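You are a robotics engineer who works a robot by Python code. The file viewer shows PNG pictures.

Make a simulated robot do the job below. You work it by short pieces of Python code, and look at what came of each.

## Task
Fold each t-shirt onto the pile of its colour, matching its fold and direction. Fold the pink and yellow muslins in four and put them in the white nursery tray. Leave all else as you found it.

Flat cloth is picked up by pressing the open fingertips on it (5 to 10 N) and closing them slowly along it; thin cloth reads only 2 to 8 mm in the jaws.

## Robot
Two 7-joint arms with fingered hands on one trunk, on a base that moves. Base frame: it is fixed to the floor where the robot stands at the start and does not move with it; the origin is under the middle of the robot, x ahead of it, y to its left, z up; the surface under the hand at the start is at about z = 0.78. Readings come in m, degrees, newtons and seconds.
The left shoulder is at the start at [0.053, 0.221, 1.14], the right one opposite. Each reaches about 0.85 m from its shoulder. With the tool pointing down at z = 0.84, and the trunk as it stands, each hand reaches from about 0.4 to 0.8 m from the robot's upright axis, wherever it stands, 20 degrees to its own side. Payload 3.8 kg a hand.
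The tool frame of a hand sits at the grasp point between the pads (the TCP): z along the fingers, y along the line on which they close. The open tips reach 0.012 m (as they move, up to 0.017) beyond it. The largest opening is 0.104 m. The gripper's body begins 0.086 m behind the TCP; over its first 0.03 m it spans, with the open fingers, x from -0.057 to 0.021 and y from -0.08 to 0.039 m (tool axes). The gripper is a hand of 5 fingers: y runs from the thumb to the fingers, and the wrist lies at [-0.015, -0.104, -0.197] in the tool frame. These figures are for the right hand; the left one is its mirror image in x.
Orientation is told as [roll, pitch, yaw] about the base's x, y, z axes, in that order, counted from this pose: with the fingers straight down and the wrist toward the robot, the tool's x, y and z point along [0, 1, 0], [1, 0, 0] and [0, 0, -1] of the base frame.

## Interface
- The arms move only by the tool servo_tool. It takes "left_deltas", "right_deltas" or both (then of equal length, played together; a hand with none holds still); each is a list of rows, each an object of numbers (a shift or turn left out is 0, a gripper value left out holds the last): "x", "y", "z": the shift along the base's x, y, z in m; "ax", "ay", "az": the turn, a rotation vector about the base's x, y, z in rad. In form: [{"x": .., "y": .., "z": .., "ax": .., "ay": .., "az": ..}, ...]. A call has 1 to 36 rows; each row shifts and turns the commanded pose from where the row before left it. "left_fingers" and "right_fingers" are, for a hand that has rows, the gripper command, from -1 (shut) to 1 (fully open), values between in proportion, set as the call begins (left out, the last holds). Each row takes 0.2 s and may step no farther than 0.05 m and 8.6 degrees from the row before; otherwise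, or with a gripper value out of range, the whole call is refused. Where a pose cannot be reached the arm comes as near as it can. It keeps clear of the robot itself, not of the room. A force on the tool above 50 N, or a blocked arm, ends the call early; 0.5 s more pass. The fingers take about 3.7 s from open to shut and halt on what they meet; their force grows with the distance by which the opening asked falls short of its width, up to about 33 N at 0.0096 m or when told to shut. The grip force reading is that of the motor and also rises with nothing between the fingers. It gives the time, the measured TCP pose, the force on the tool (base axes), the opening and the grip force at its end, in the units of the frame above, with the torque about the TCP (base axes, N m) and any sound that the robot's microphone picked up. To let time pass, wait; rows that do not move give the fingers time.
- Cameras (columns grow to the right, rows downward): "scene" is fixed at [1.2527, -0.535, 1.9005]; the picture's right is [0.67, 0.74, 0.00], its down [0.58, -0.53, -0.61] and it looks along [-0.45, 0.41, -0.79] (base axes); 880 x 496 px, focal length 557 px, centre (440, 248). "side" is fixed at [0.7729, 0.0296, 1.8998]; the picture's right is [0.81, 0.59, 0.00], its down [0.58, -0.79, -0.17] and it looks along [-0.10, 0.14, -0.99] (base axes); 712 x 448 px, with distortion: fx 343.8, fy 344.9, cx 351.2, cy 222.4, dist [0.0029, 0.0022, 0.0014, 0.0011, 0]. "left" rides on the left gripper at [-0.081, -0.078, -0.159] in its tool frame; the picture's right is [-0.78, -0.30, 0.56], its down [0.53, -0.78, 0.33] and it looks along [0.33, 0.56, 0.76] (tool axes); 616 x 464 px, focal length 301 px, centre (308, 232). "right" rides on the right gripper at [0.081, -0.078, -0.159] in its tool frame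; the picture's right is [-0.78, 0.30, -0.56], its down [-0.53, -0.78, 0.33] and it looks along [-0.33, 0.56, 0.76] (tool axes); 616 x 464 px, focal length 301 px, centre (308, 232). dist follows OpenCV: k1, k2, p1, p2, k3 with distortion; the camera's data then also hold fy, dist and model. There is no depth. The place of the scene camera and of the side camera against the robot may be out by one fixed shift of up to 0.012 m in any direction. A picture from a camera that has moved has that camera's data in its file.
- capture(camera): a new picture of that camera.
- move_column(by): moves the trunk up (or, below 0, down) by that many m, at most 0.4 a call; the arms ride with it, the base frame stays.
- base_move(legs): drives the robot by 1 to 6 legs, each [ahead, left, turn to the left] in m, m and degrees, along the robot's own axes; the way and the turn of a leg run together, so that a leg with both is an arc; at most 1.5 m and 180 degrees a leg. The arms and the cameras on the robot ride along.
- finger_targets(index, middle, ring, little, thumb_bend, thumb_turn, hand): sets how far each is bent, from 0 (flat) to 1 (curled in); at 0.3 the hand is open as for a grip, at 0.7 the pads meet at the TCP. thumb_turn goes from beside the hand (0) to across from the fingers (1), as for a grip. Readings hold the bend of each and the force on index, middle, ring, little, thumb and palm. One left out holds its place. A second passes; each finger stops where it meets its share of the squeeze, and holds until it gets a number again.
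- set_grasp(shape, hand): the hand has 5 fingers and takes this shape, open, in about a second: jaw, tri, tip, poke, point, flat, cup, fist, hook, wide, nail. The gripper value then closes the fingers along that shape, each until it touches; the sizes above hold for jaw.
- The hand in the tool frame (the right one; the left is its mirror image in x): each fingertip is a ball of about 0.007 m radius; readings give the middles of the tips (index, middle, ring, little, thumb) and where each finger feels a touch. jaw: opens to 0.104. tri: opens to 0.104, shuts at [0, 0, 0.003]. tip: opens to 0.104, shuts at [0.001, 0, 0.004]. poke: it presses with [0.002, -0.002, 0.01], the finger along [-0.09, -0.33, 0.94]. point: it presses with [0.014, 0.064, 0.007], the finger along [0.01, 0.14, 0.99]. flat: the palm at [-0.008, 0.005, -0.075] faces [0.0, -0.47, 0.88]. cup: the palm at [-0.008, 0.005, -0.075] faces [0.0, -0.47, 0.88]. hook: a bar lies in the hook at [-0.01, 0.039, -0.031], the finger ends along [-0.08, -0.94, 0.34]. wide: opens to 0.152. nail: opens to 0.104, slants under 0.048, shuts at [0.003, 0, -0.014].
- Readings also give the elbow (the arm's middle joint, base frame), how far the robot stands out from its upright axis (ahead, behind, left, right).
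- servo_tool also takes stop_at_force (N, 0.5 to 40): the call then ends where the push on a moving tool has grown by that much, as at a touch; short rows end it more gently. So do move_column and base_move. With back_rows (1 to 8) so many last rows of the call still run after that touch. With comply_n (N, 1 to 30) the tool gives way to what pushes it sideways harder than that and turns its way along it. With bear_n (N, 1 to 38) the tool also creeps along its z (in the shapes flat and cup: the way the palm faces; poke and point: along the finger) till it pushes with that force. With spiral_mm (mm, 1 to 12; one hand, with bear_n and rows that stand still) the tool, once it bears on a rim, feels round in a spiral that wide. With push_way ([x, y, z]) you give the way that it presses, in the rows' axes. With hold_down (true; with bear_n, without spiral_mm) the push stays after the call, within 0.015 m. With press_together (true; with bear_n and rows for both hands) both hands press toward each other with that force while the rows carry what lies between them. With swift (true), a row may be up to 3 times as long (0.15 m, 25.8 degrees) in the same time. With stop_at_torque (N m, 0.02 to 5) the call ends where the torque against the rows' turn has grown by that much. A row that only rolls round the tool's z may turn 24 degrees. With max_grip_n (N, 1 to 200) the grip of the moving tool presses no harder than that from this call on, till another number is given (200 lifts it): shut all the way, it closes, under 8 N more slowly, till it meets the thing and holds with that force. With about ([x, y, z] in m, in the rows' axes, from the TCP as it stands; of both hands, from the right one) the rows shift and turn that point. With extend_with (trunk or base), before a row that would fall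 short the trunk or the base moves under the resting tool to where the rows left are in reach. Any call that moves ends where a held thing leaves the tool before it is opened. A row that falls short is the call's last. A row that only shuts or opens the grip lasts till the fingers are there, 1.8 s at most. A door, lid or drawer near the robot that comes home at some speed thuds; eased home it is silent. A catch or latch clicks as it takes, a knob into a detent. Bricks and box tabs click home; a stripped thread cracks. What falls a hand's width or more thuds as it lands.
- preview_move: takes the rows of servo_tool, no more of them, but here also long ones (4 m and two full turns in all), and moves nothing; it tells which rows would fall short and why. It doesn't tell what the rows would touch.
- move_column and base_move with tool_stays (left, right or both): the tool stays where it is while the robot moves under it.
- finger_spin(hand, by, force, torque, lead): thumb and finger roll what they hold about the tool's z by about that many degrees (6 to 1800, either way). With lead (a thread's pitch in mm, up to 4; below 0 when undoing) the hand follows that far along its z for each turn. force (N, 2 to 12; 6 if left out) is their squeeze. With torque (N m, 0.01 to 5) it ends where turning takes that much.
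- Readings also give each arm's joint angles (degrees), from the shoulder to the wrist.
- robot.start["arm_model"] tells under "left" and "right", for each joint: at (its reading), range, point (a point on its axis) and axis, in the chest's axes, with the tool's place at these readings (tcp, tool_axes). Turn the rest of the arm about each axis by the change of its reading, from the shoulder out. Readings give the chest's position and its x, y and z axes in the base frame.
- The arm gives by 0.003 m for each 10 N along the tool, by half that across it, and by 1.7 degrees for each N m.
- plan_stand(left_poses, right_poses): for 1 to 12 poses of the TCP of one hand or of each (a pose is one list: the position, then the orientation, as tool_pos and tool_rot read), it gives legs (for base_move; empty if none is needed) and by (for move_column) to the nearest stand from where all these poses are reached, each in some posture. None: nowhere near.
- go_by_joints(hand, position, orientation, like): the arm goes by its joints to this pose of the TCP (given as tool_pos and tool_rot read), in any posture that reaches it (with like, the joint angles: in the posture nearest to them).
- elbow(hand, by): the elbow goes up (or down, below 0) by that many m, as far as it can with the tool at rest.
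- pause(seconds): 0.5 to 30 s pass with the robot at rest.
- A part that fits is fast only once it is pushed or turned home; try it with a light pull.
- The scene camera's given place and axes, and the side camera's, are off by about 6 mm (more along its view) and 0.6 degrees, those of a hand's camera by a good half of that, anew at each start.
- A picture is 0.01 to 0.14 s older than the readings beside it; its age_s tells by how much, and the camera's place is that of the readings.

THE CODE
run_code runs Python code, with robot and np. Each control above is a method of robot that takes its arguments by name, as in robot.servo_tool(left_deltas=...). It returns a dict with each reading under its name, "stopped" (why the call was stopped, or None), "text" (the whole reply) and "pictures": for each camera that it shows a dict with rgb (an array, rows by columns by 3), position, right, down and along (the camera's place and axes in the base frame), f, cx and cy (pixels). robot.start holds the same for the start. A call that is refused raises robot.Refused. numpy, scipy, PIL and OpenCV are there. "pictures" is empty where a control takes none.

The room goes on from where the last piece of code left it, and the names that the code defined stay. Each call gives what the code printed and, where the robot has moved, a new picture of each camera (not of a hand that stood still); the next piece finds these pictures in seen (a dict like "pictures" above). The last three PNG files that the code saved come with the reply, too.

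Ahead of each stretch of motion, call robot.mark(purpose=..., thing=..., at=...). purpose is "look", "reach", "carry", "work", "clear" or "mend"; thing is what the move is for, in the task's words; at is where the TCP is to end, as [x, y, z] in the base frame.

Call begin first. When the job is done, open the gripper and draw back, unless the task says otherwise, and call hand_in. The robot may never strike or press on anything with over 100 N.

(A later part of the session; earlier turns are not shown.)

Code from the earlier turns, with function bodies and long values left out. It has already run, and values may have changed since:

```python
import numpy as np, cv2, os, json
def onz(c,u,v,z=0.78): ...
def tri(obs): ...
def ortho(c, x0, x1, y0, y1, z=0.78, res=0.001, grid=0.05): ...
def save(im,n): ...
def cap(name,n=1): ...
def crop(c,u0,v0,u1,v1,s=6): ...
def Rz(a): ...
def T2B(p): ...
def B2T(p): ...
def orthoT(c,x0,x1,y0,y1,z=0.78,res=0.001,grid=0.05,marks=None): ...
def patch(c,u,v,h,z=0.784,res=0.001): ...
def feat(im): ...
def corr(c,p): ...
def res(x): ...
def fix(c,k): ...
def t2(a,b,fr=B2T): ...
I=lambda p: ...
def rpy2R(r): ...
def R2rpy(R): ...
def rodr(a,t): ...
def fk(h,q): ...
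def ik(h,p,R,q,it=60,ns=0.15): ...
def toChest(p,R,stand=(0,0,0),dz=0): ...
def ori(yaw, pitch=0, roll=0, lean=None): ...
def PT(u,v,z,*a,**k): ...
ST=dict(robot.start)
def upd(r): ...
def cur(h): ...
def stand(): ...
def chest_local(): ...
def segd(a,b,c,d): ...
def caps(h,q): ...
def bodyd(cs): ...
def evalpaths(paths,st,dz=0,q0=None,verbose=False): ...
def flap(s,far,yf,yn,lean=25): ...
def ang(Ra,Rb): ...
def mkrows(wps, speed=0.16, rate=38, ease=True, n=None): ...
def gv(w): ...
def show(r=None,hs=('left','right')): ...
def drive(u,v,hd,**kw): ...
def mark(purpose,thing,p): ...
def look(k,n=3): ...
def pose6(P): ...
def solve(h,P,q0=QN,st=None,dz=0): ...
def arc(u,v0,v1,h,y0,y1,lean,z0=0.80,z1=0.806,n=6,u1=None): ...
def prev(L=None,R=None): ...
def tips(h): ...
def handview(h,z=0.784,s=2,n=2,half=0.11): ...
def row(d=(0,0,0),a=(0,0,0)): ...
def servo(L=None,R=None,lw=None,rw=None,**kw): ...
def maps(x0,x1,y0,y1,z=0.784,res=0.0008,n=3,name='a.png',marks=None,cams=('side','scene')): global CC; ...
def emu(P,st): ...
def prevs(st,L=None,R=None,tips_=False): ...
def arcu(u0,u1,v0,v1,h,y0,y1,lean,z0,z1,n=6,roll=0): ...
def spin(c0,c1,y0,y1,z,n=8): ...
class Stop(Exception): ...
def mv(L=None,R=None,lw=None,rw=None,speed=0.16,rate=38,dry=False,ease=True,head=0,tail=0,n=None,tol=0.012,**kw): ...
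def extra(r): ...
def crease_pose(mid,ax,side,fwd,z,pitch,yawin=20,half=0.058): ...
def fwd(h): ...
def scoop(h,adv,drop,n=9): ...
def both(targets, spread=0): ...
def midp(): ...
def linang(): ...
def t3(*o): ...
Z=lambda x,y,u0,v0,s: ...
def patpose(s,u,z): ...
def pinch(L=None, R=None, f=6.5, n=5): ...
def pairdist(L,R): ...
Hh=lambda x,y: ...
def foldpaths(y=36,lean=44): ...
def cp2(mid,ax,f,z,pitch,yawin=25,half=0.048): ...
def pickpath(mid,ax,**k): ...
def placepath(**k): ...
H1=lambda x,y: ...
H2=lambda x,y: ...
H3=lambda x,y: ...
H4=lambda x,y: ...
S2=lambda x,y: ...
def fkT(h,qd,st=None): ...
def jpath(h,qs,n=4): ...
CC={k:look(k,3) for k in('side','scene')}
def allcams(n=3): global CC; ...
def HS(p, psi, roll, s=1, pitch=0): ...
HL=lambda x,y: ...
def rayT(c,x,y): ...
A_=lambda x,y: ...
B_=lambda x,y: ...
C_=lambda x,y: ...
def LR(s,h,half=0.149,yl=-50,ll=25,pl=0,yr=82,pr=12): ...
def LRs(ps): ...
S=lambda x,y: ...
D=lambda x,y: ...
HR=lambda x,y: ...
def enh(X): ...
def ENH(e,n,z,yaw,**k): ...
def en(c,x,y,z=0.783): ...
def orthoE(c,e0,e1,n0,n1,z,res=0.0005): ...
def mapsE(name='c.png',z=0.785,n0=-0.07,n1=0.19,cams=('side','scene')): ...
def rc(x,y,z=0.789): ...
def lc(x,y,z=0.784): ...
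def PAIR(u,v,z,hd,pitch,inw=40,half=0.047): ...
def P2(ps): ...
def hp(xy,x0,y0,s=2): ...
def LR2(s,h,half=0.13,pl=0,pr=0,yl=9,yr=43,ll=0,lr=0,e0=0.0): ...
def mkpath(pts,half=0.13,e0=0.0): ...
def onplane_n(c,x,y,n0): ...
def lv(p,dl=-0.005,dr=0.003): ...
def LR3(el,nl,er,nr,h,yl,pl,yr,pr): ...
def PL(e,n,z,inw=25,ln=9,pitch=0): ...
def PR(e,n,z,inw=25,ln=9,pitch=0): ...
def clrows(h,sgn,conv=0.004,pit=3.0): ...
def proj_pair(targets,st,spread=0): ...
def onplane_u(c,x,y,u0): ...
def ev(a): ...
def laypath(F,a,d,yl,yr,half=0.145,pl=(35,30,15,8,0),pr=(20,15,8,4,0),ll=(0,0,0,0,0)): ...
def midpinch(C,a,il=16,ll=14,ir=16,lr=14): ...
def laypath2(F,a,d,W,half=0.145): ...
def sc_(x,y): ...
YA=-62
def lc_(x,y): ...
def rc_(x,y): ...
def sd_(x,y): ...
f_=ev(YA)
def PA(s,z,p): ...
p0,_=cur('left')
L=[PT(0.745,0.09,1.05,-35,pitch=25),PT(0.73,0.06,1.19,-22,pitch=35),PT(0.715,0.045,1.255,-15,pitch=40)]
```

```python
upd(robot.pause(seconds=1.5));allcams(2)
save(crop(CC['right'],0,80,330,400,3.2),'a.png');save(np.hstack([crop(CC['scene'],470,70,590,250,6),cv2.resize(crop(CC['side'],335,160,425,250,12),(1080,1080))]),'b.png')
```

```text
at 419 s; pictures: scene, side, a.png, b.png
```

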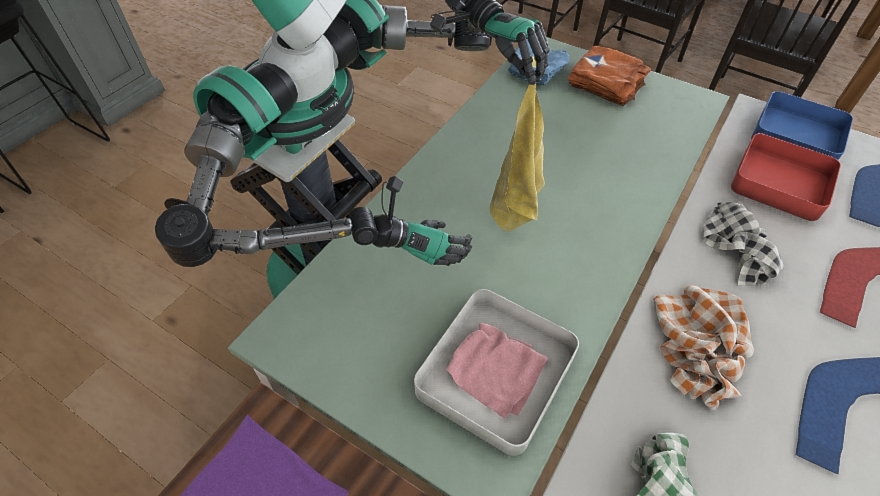

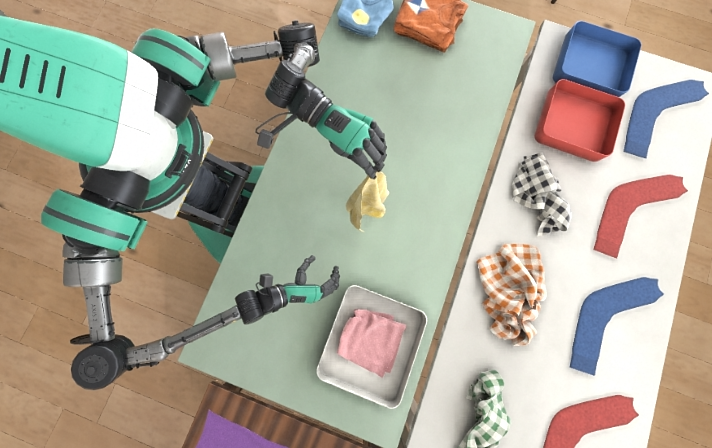

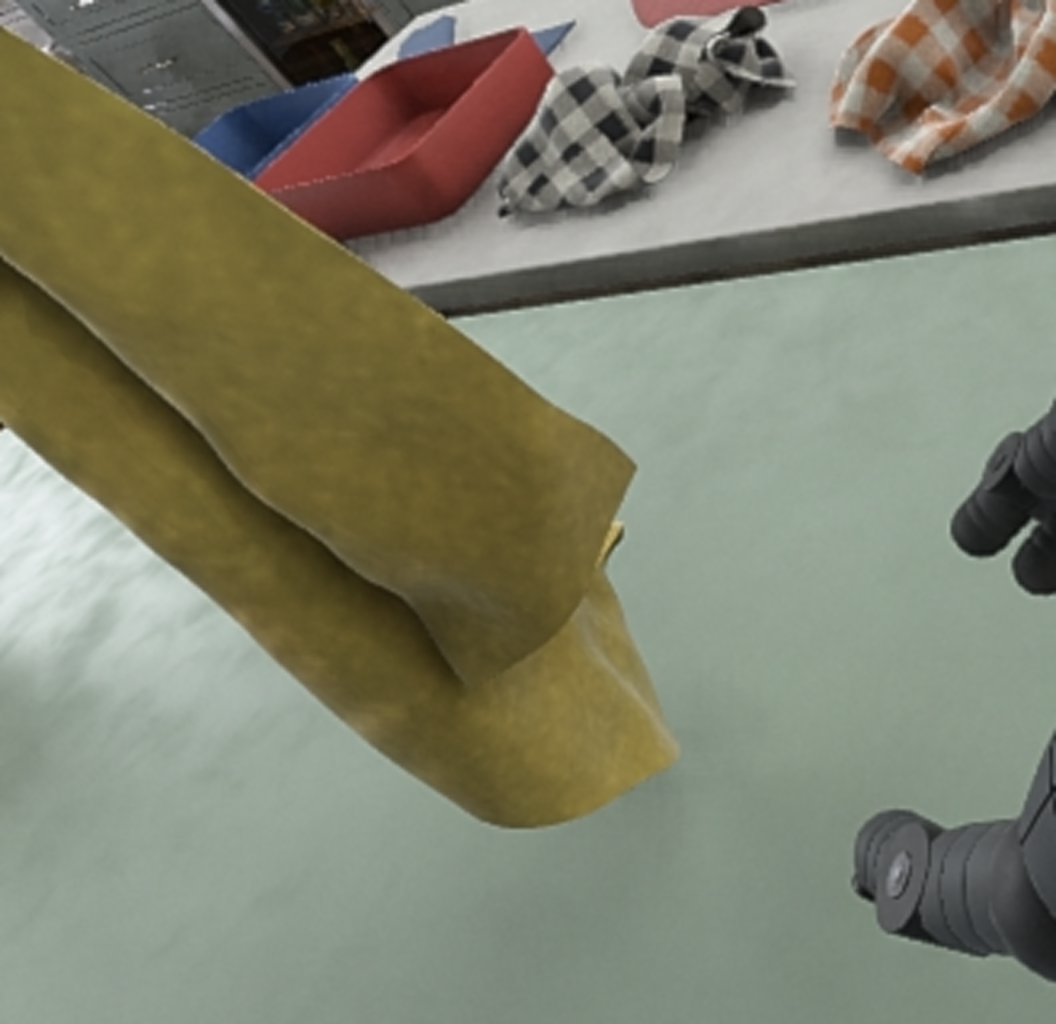

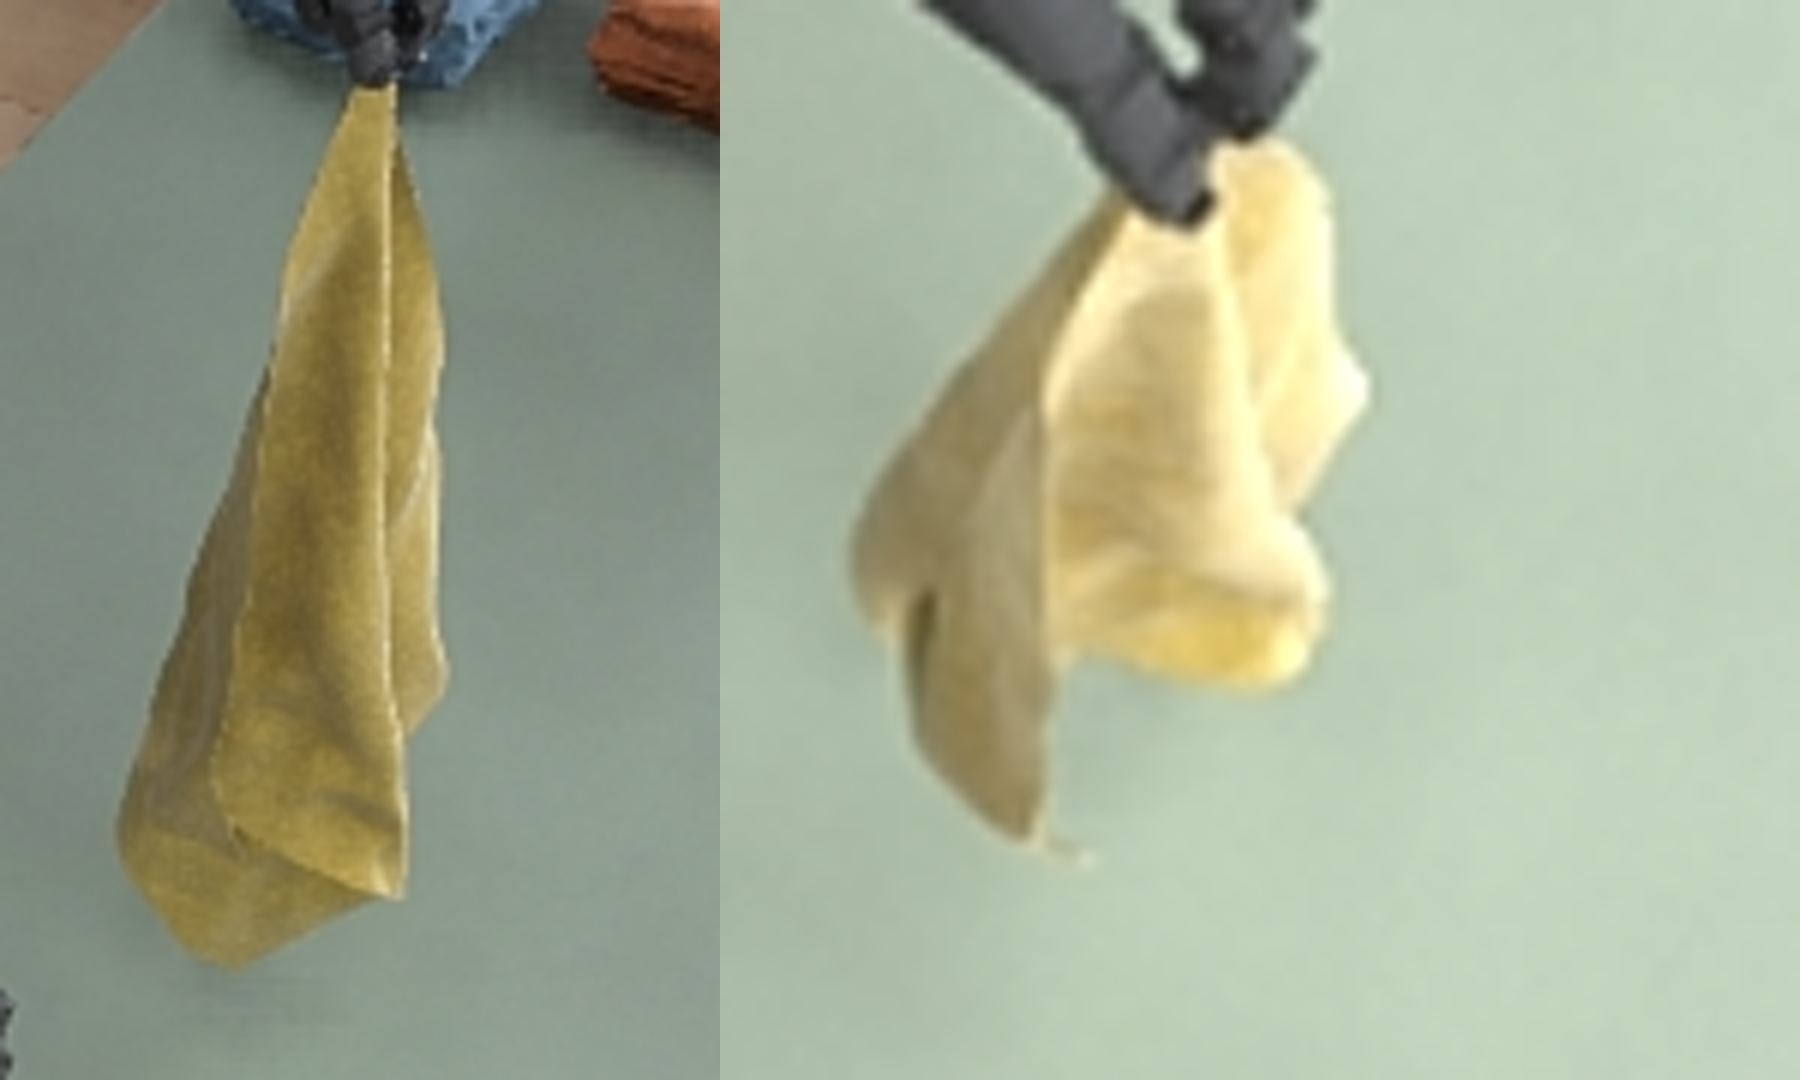

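```python
def rc_(x,y): return (CC['right'],0+(x+.5)/3.2-.5,80+(y+.5)/3.2-.5)
def sc_(x,y): return (CC['scene'],470+(x+.5)/6-.5,70+(y+.5)/6-.5)
def sd_(x,y): return (CC['side'],335+(x-720+.5)/12-.5,160+(y+.5)/12-.5)
print('corner');t3(rc_(636,467),sd_(1090,862));t3(rc_(636,467),sc_(247,850));t3(sc_(247,850),sd_(1090,862))
print('edge above');t3(rc_(555,405),sd_(1040,838));t3(rc_(555,405),sc_(213,775))
print('low edge bend');t3(rc_(468,684),sd_(915,735))
print('bottom');t3(rc_(678,755),sc_(237,968))
for xy in[(636,467),(555,405),(400,290),(200,150)]: print(xy,[onplane_u(*rc_(*xy),u).tolist() for u in(0.73,0.745)])
print(tips('right').round(3))
```

```text
corner
[ 0.742 -0.025  0.952] [[2.7, -1.6], [-0.5, -0.9]]
[ 0.742 -0.022  0.949] [[2.0, 0.5], [0.2, -0.8]]
[ 0.744 -0.027  0.952] [[0.2, 0.0], [-0.1, 0.0]]
edge above
[ 0.731 -0.03   0.989] [[2.2, -1.3], [-0.3, -0.6]]
[ 0.727 -0.032  0.99 ] [[1.3, 0.2], [0.0, -0.4]]
low edge bend
[ 0.682 -0.006  0.945] [[13.9, -11.5], [-3.3, -3.6]]
bottom
[0.716 0.053 0.791] [[2.9, 0.7], [0.5, -1.4]]
(636, 467) [[0.73, -0.036, 0.962], [0.745, -0.016, 0.946]]
(555, 405) [[0.73, -0.027, 0.988], [0.745, -0.007, 0.975]]
(400, 290) [[0.73, -0.013, 1.03], [0.745, 0.009, 1.02]]
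(200, 150) [[0.73, 0.005, 1.071], [0.745, 0.028, 1.066]]
[[ 0.705 -0.147  0.967]
 [ 0.705 -0.157  0.954]
 [ 0.703 -0.171  0.942]
 [ 0.703 -0.188  0.936]
 [ 0.635 -0.144  0.963]]
at 419 s; pictures: none, as the robot has not moved
```

```python
PS=20;G=np.array([0.720,-0.010,0.968])
R=[HS(G-0.075*ev(PS+90)+[-0.004,0,0],PS-6,55,s=-1),HS(G-0.03*ev(PS+90),PS,55,s=-1),HS(G,PS,55,s=-1)]
print(evalpaths({'right':R},stand(),verbose=True))
mark('reach','yellow muslin',R[-1])
mv(R=R,speed=0.10)
allcams(1)
save(crop(CC['right'],100,100,430,420,3.2),'a.png');save(np.hstack([crop(CC['scene'],450,130,570,260,8),cv2.resize(crop(CC['side'],330,180,410,260,13),(1040,1040))]),'b.png')
```

```text
right [ 0.742 -0.08   0.968] [ 71.  39. -60.  81. 104. -43.  26.] 0.0
right [ 0.73  -0.038  0.968] [ 70.  33. -58.  77. 103. -47.  22.] 0.0
right [ 0.72  -0.01   0.968] [ 70.  31. -59.  80.  98. -46.  28.] 0.0
{'mg': 54, 'er': np.float64(0.0), 'body': np.float64(0.267), 'arms': 9, 'elb': np.float64(1.03)}
t 421.5 stopped: None
  right [ 0.7206 -0.0098  0.9683] [55.  -0.3 19.6] w 0.0535 F [-0.1, -0.2, -0.1] ff [0.1, 0.1, 0.0, 0.0, 0.0, 0.1] q [78, 34, -72, 80, 108, -38, 26]
at 422 s; pictures: scene, right, side, a.png, b.png
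```

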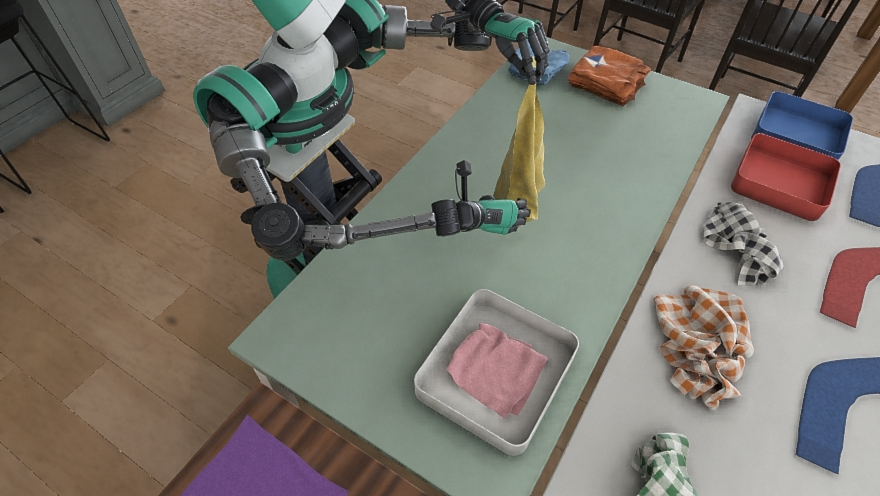

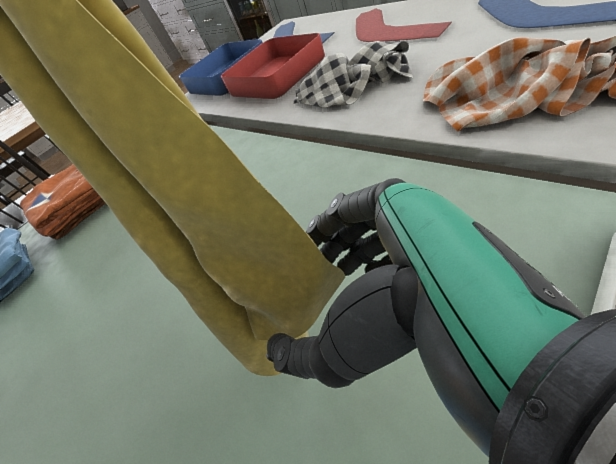

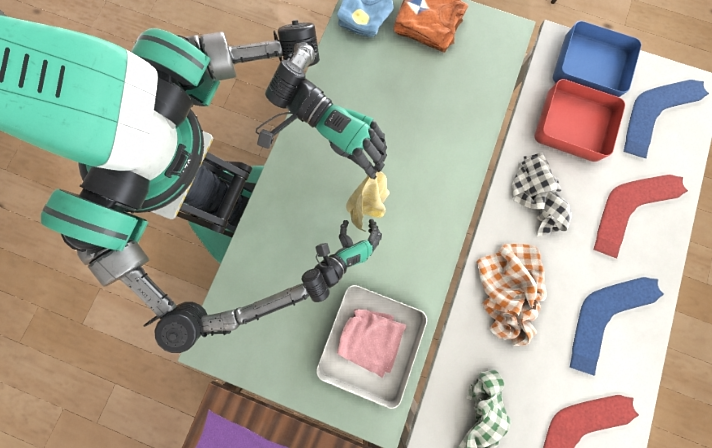

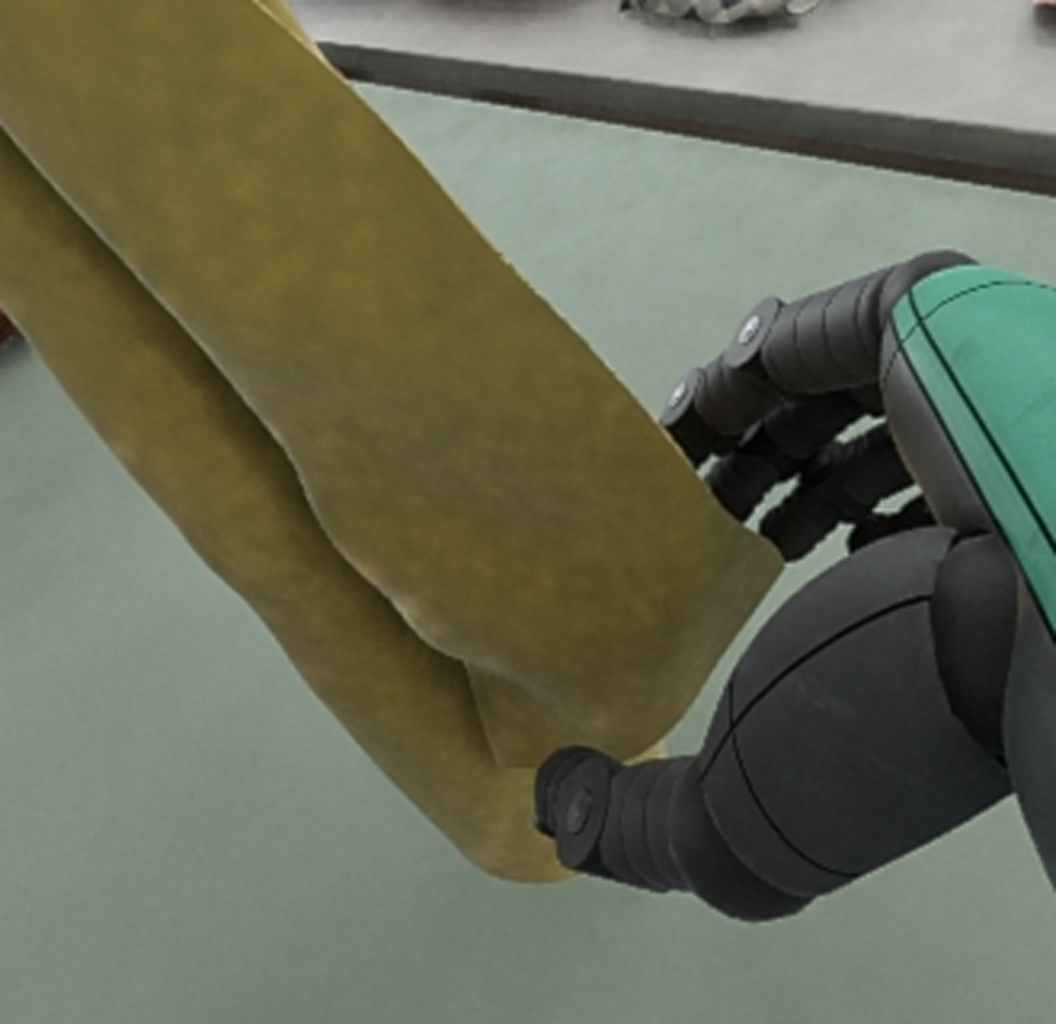

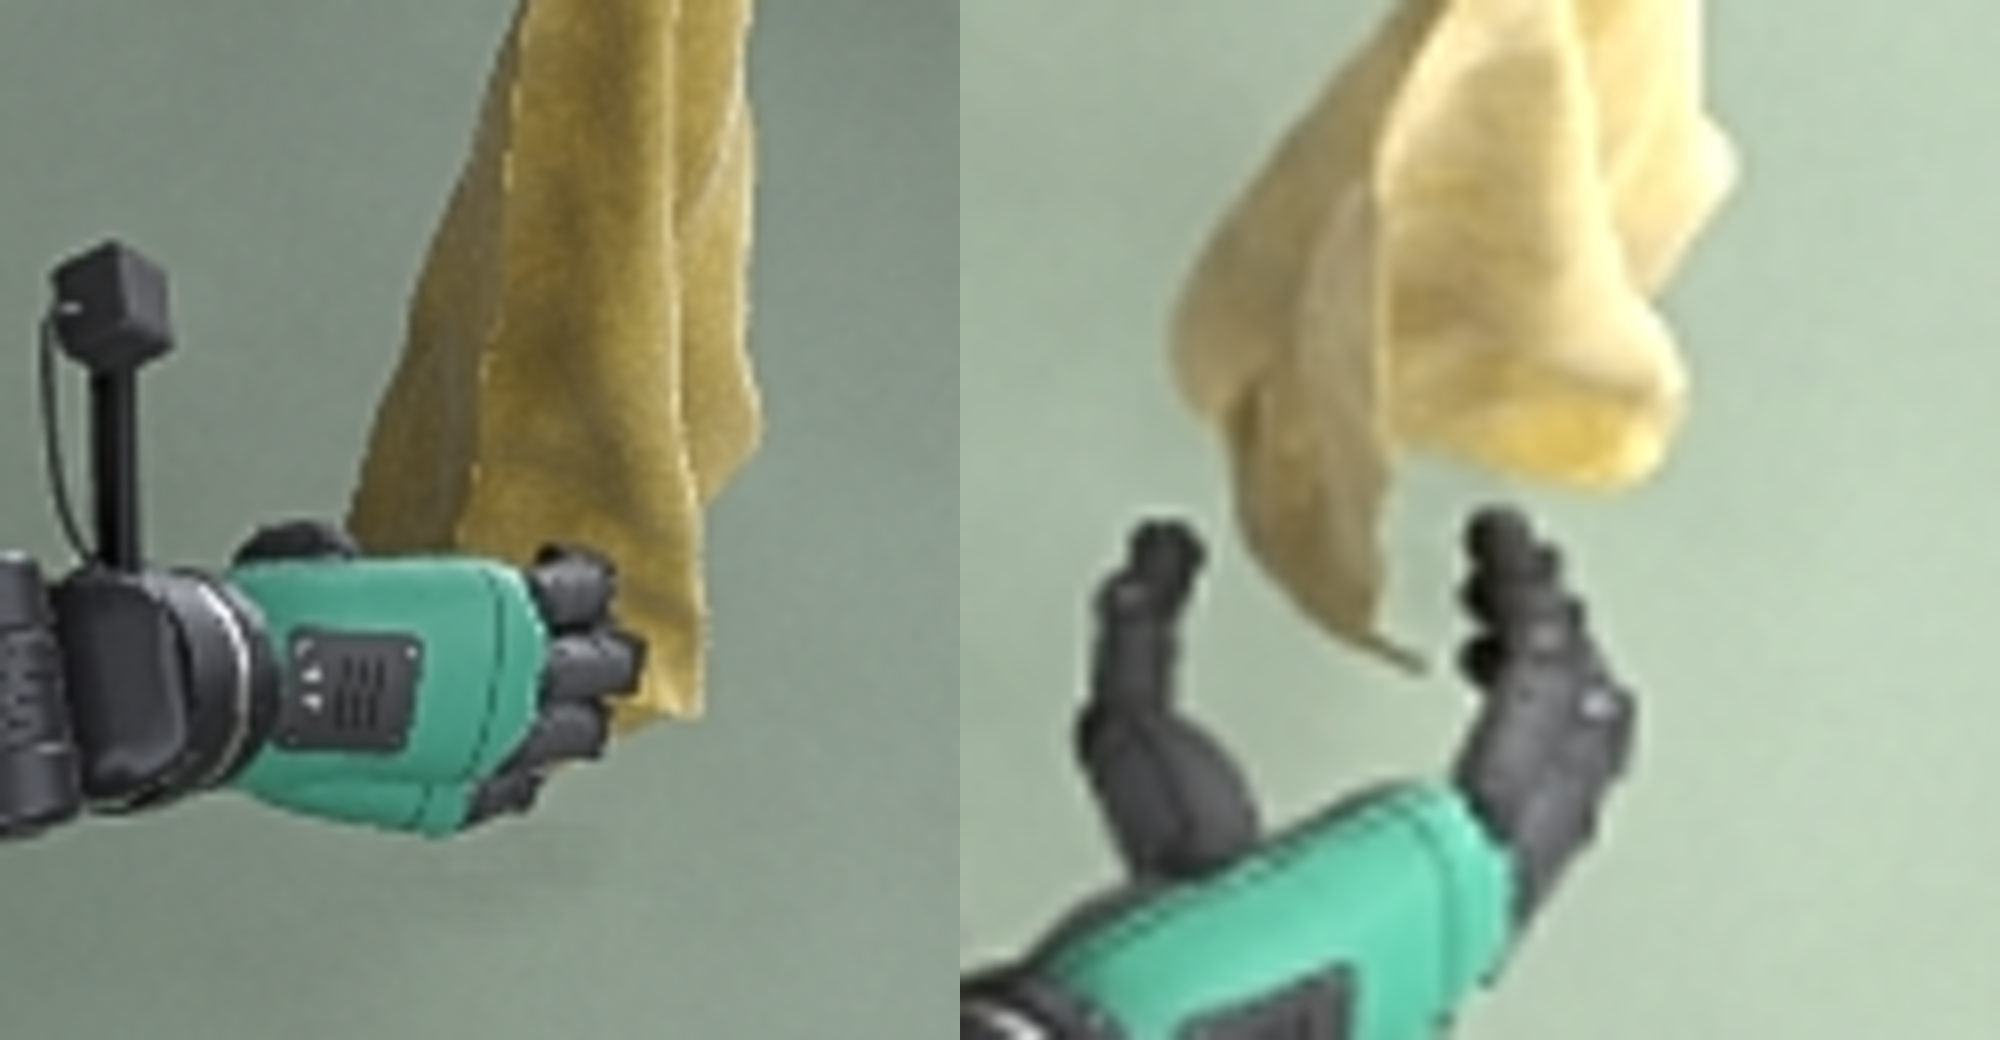

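```python
d=np.array([0,0,-0.004])+0.002*ev(PS+90)
servo(R=[row(d/4)]*4+[row()]*7,rw=0)
allcams(1)
save(crop(CC['right'],100,100,430,420,3.2),'a.png');save(np.hstack([crop(CC['scene'],450,130,570,260,8),cv2.resize(crop(CC['side'],330,180,410,260,13),(1040,1040))]),'b.png');print(ST['right_fingertips'],ST['right_gripper_force'],np.linalg.norm(cur('left')[0]-cur('right')[0]))
```

```text
t 424.2 stopped: None
  right [ 0.7198 -0.008   0.964 ] [55.  -0.2 19.7] w 0.0 F [0.1, 0.2, 0.0] ff [0.1, 0.0, 0.0, 0.0, 0.0, 0.0] q [78, 34, -72, 80, 108, -38, 26]
[[0.0064, 0.0025, 0.004], [-0.0113, 0.0037, 0.0052], [-0.0277, 0.0004, 0.0001], [-0.0432, 0.001, -0.012], [-0.0008, -0.0081, 0.0036]] 32.9 0.2959623962600654
at 425 s; pictures: scene, right, side, a.png, b.png
```

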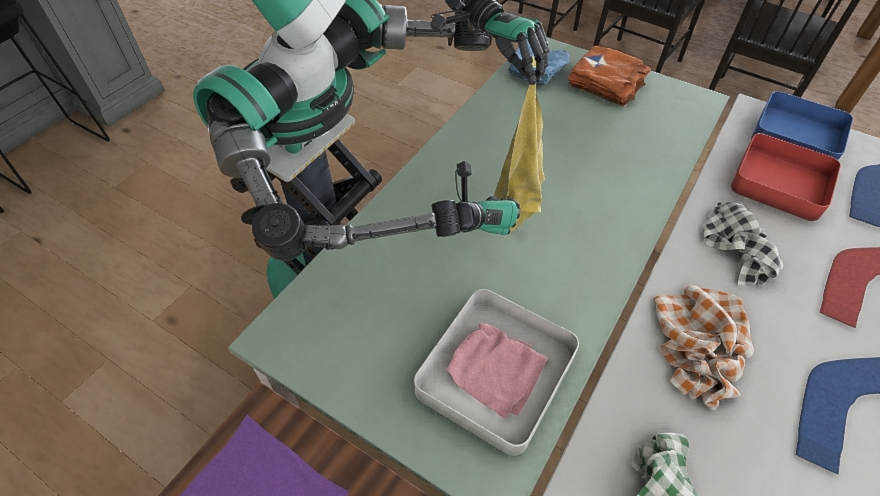

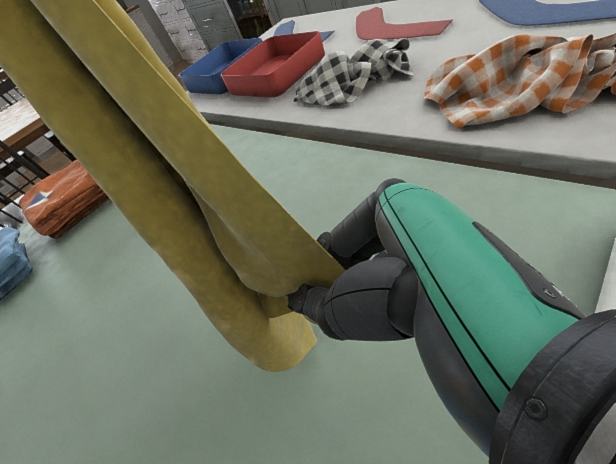

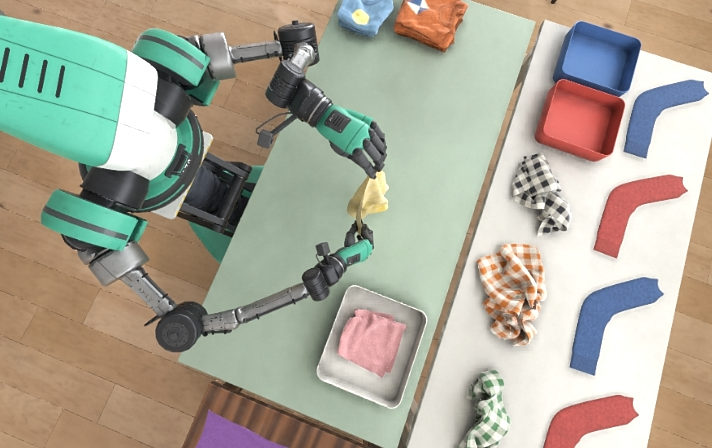

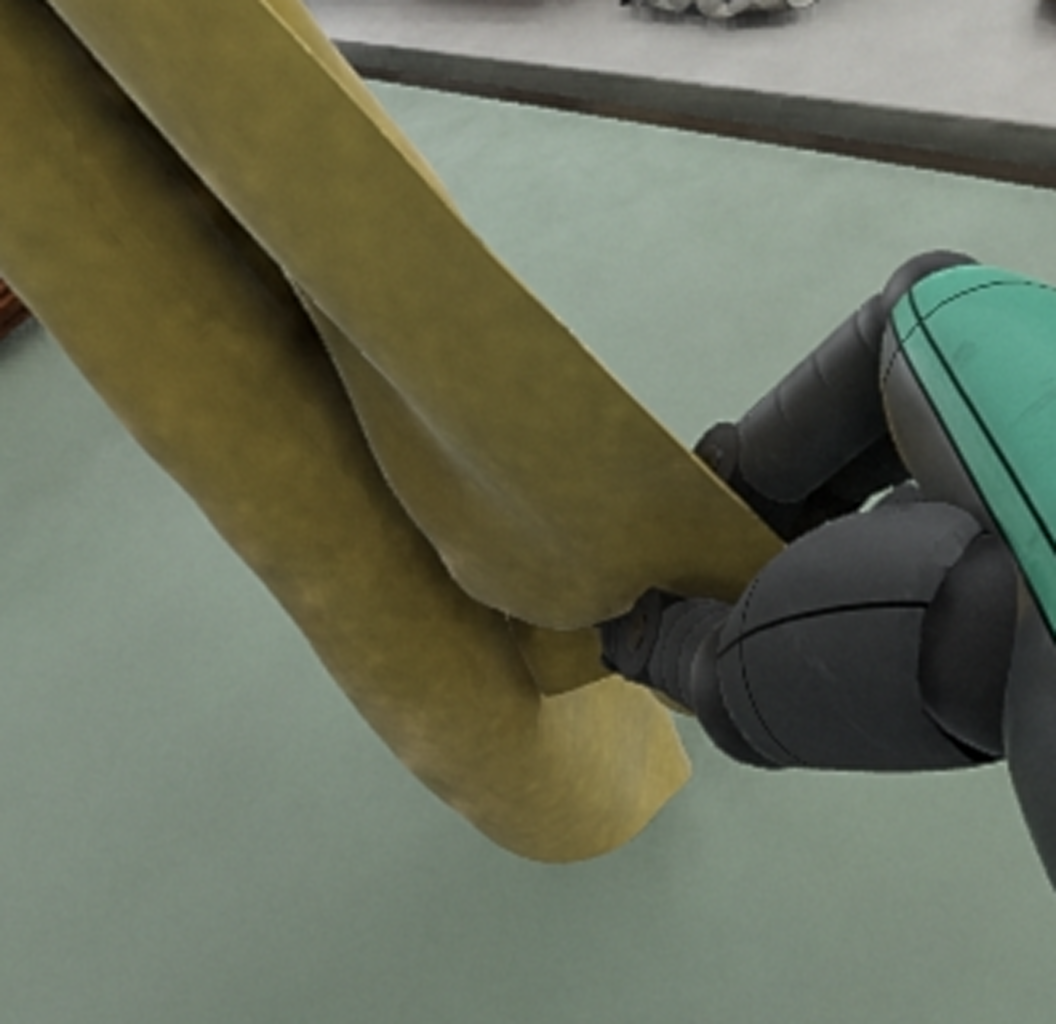

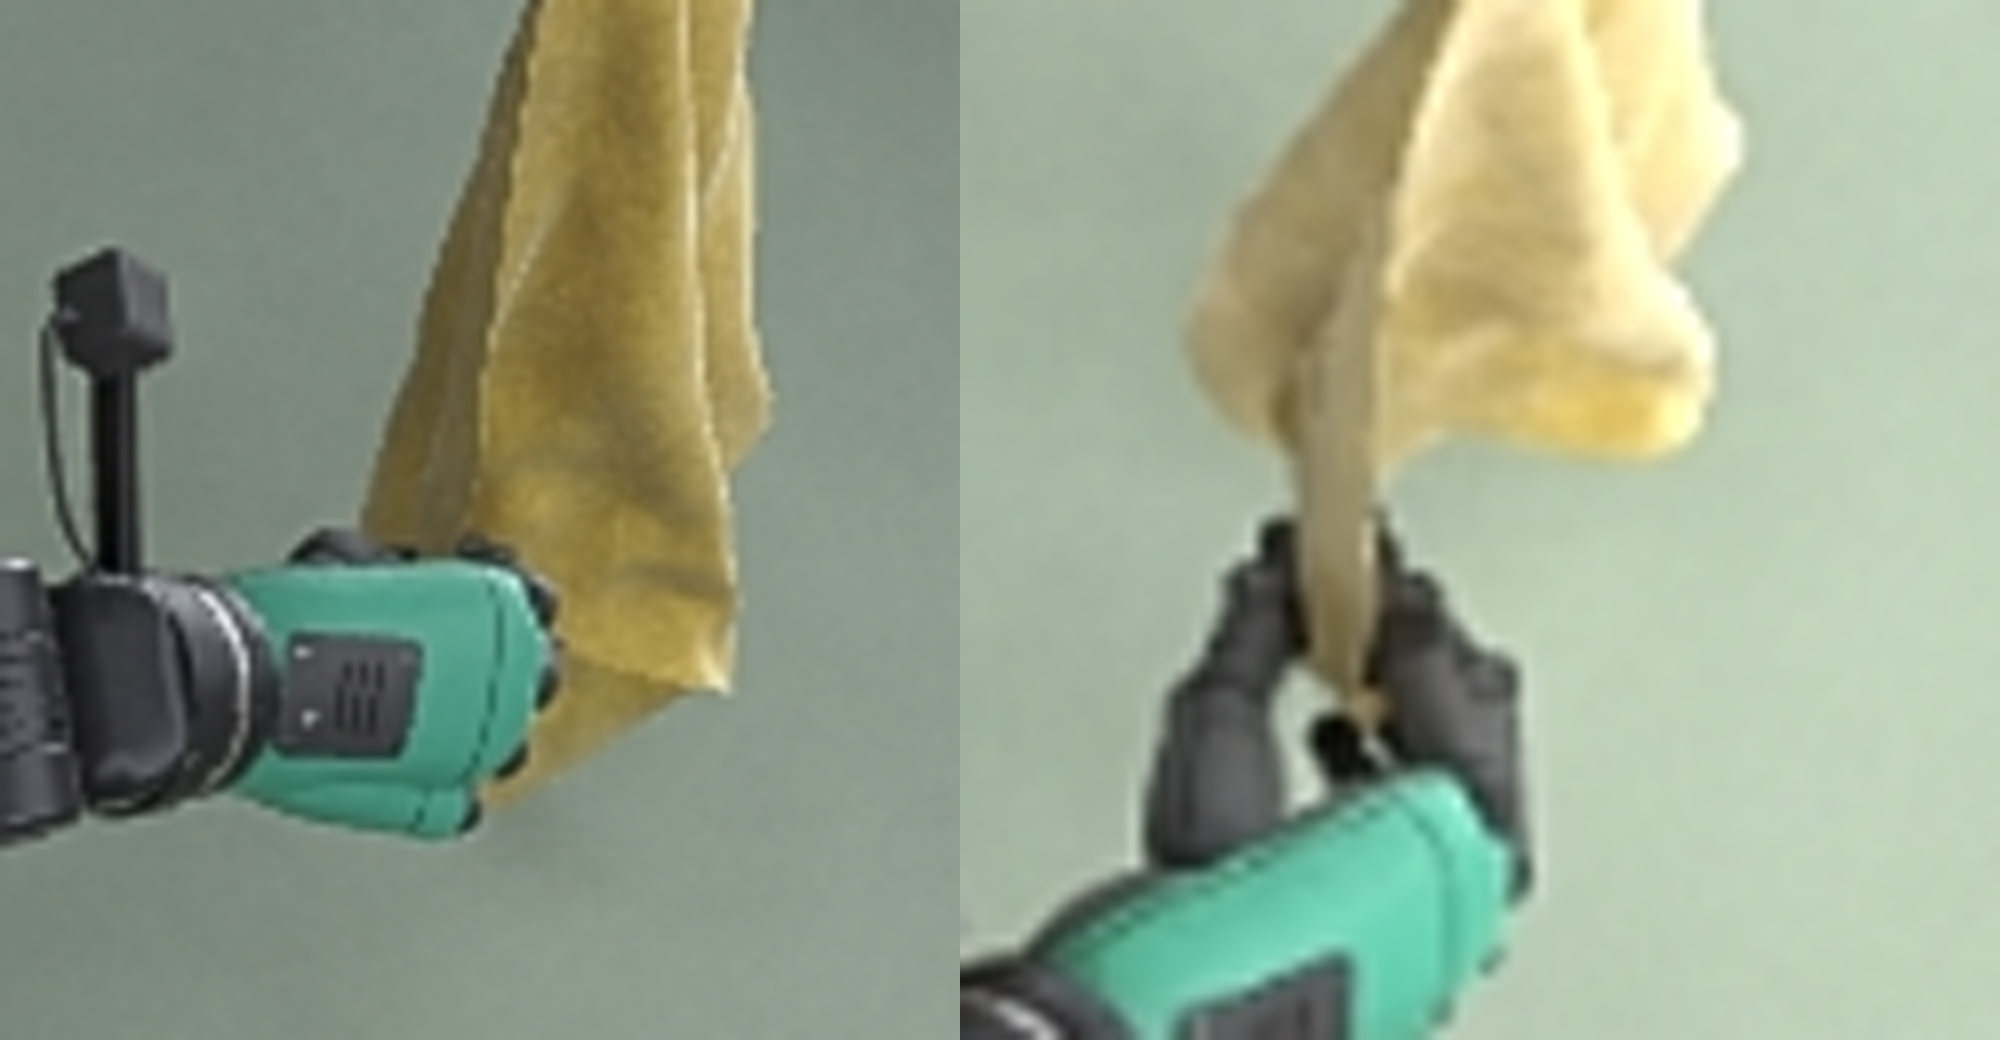

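```python
al=35.;e_=ev(al);n_=ev(al+90);Cy=np.array([0.695,-0.066,0.781]);Mb=Cy-0.081*n_   # Mb: planned crease middle, free edge at n=0.162
def pairpos(m,th,az,D):
    d=ev(az)*np.cos(np.radians(th))+[0,0,np.sin(np.radians(th))];m=np.array(m);return m+d*D/2,m-d*D/2+[0,0,0.005]
W=[((0.70,0.018,1.135),55,72,0.278,(-22,36,6),(26,3,42)),((0.662,0.02,1.142),27,48,0.278,(-34,28,16),(38,6,28)),((0.634,0.021,1.128),0,35,0.284,(-45,22,24),(52,8,16))]
L=[];R=[]
for m,th,az,D,(yl,pl,ll),(yr,pr,lr) in W:
    a,b=pairpos(m,th,az,D);L.append(PT(*a,yl,pitch=pl,lean=(-e_[0],-e_[1],ll)));q=ev(yr-90);R.append(PT(*b,yr,pitch=pr,lean=(q[0],q[1],lr)))
print(evalpaths({'left':L,'right':R},stand(),verbose=True))
rows,poses=mkrows({'left':[cur('left')]+L,'right':[cur('right')]+R},0.11,25)
print([round(float(np.linalg.norm(a[0]-b[0])),3) for a,b in zip(poses['left'],poses['right'])])
mv(L=L,R=R,speed=0.11,rate=25,dry=True)
```

```text
left [0.725 0.094 1.249] [ 88.  48. -43. 108.  53. -65.  27.] 0.0
left [0.745 0.112 1.205] [ 86.  50. -45. 102.  66. -58.   4.] 0.0
left [0.75  0.102 1.128] [ 81.  51. -49. 103.  69. -54. -11.] 0.0
right [ 0.675 -0.058  1.026] [ 82.  44. -66.  96.  97. -51.  33.] 0.0
right [ 0.579 -0.072  1.084] [ 89.  53. -62. 115.  96. -61.  35.] 0.0
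right [ 0.518 -0.06   1.133] [ 97.  50. -58. 121. 101. -69.  28.] 0.0
{'mg': 23, 'er': np.float64(0.0), 'body': np.float64(0.102), 'arms': np.float64(0.125), 'elb': np.float64(1.09)}
[0.296, 0.291, 0.284, 0.28, 0.277, 0.274, 0.271, 0.27, 0.271, 0.273, 0.275, 0.276, 0.276, 0.278, 0.281, 0.284]
rows 15 every row is in reach
at 428 s; pictures: scene, side
```

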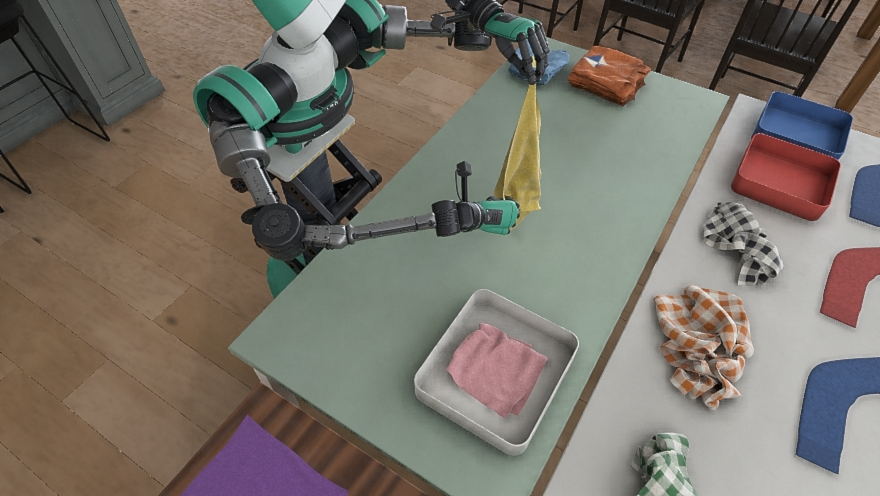

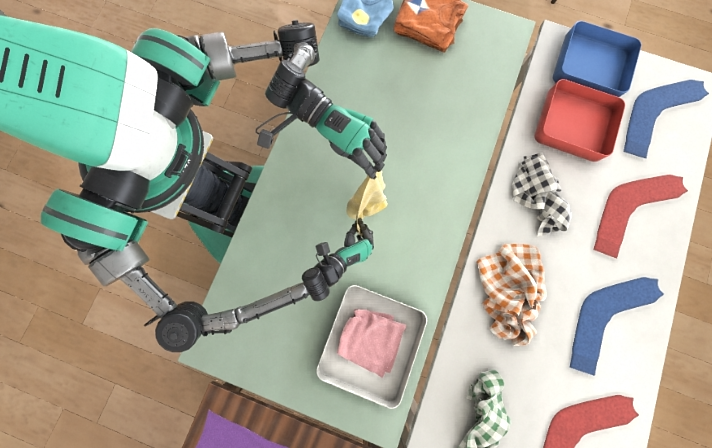

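```python
W=[((0.70,0.018,1.135),55,72,0.278,(-22,36,2),(26,3,42)),((0.662,0.02,1.142),27,48,0.278,(-34,30,6),(38,6,28)),((0.634,0.021,1.128),0,35,0.282,(-45,24,10),(50,8,16))]
L=[];R=[]
for m,th,az,D,(yl,pl,ll),(yr,pr,lr) in W:
    a,b=pairpos(m,th,az,D);L.append(PT(*a,yl,pitch=pl,lean=(-e_[0],-e_[1],ll)));q=ev(yr-90);R.append(PT(*b,yr,pitch=pr,lean=(q[0],q[1],lr)))
mark('work','yellow muslin',L[-1])
mv(L=L,R=R,speed=0.09,rate=22,tail=4)
allcams(1)
save(np.hstack([cv2.resize(CC[k]['rgb'],None,fx=1.5,fy=1.5) for k in('left','right')]),'a.png');save(np.hstack([crop(CC['scene'],380,70,600,280,5),cv2.resize(crop(CC['side'],270,150,420,300,6),(1050,1050))[:,:880]]),'b.png')
```

```text
t 432.8 stopped: None
  left [0.7463 0.0983 1.1285] [ 10.2 -25.3 -49.4] w 0.0 F [-8.3, -8.6, 0.9] ff [0.1, 0.0, 0.0, 0.0, 0.0, 0.0] q [77, 46, -40, 96, 77, -62, -11]
  right [ 0.5206 -0.0596  1.1324] [16.1 -6.9 47.4] w 0.0 F [8.2, 8.7, -1.4] ff [0.0, 0.0, 0.0, 0.0, 0.0, 0.1] q [104, 52, -66, 121, 102, -66, 31]
at 433 s; pictures: scene, right, left, side, a.png, b.png
```

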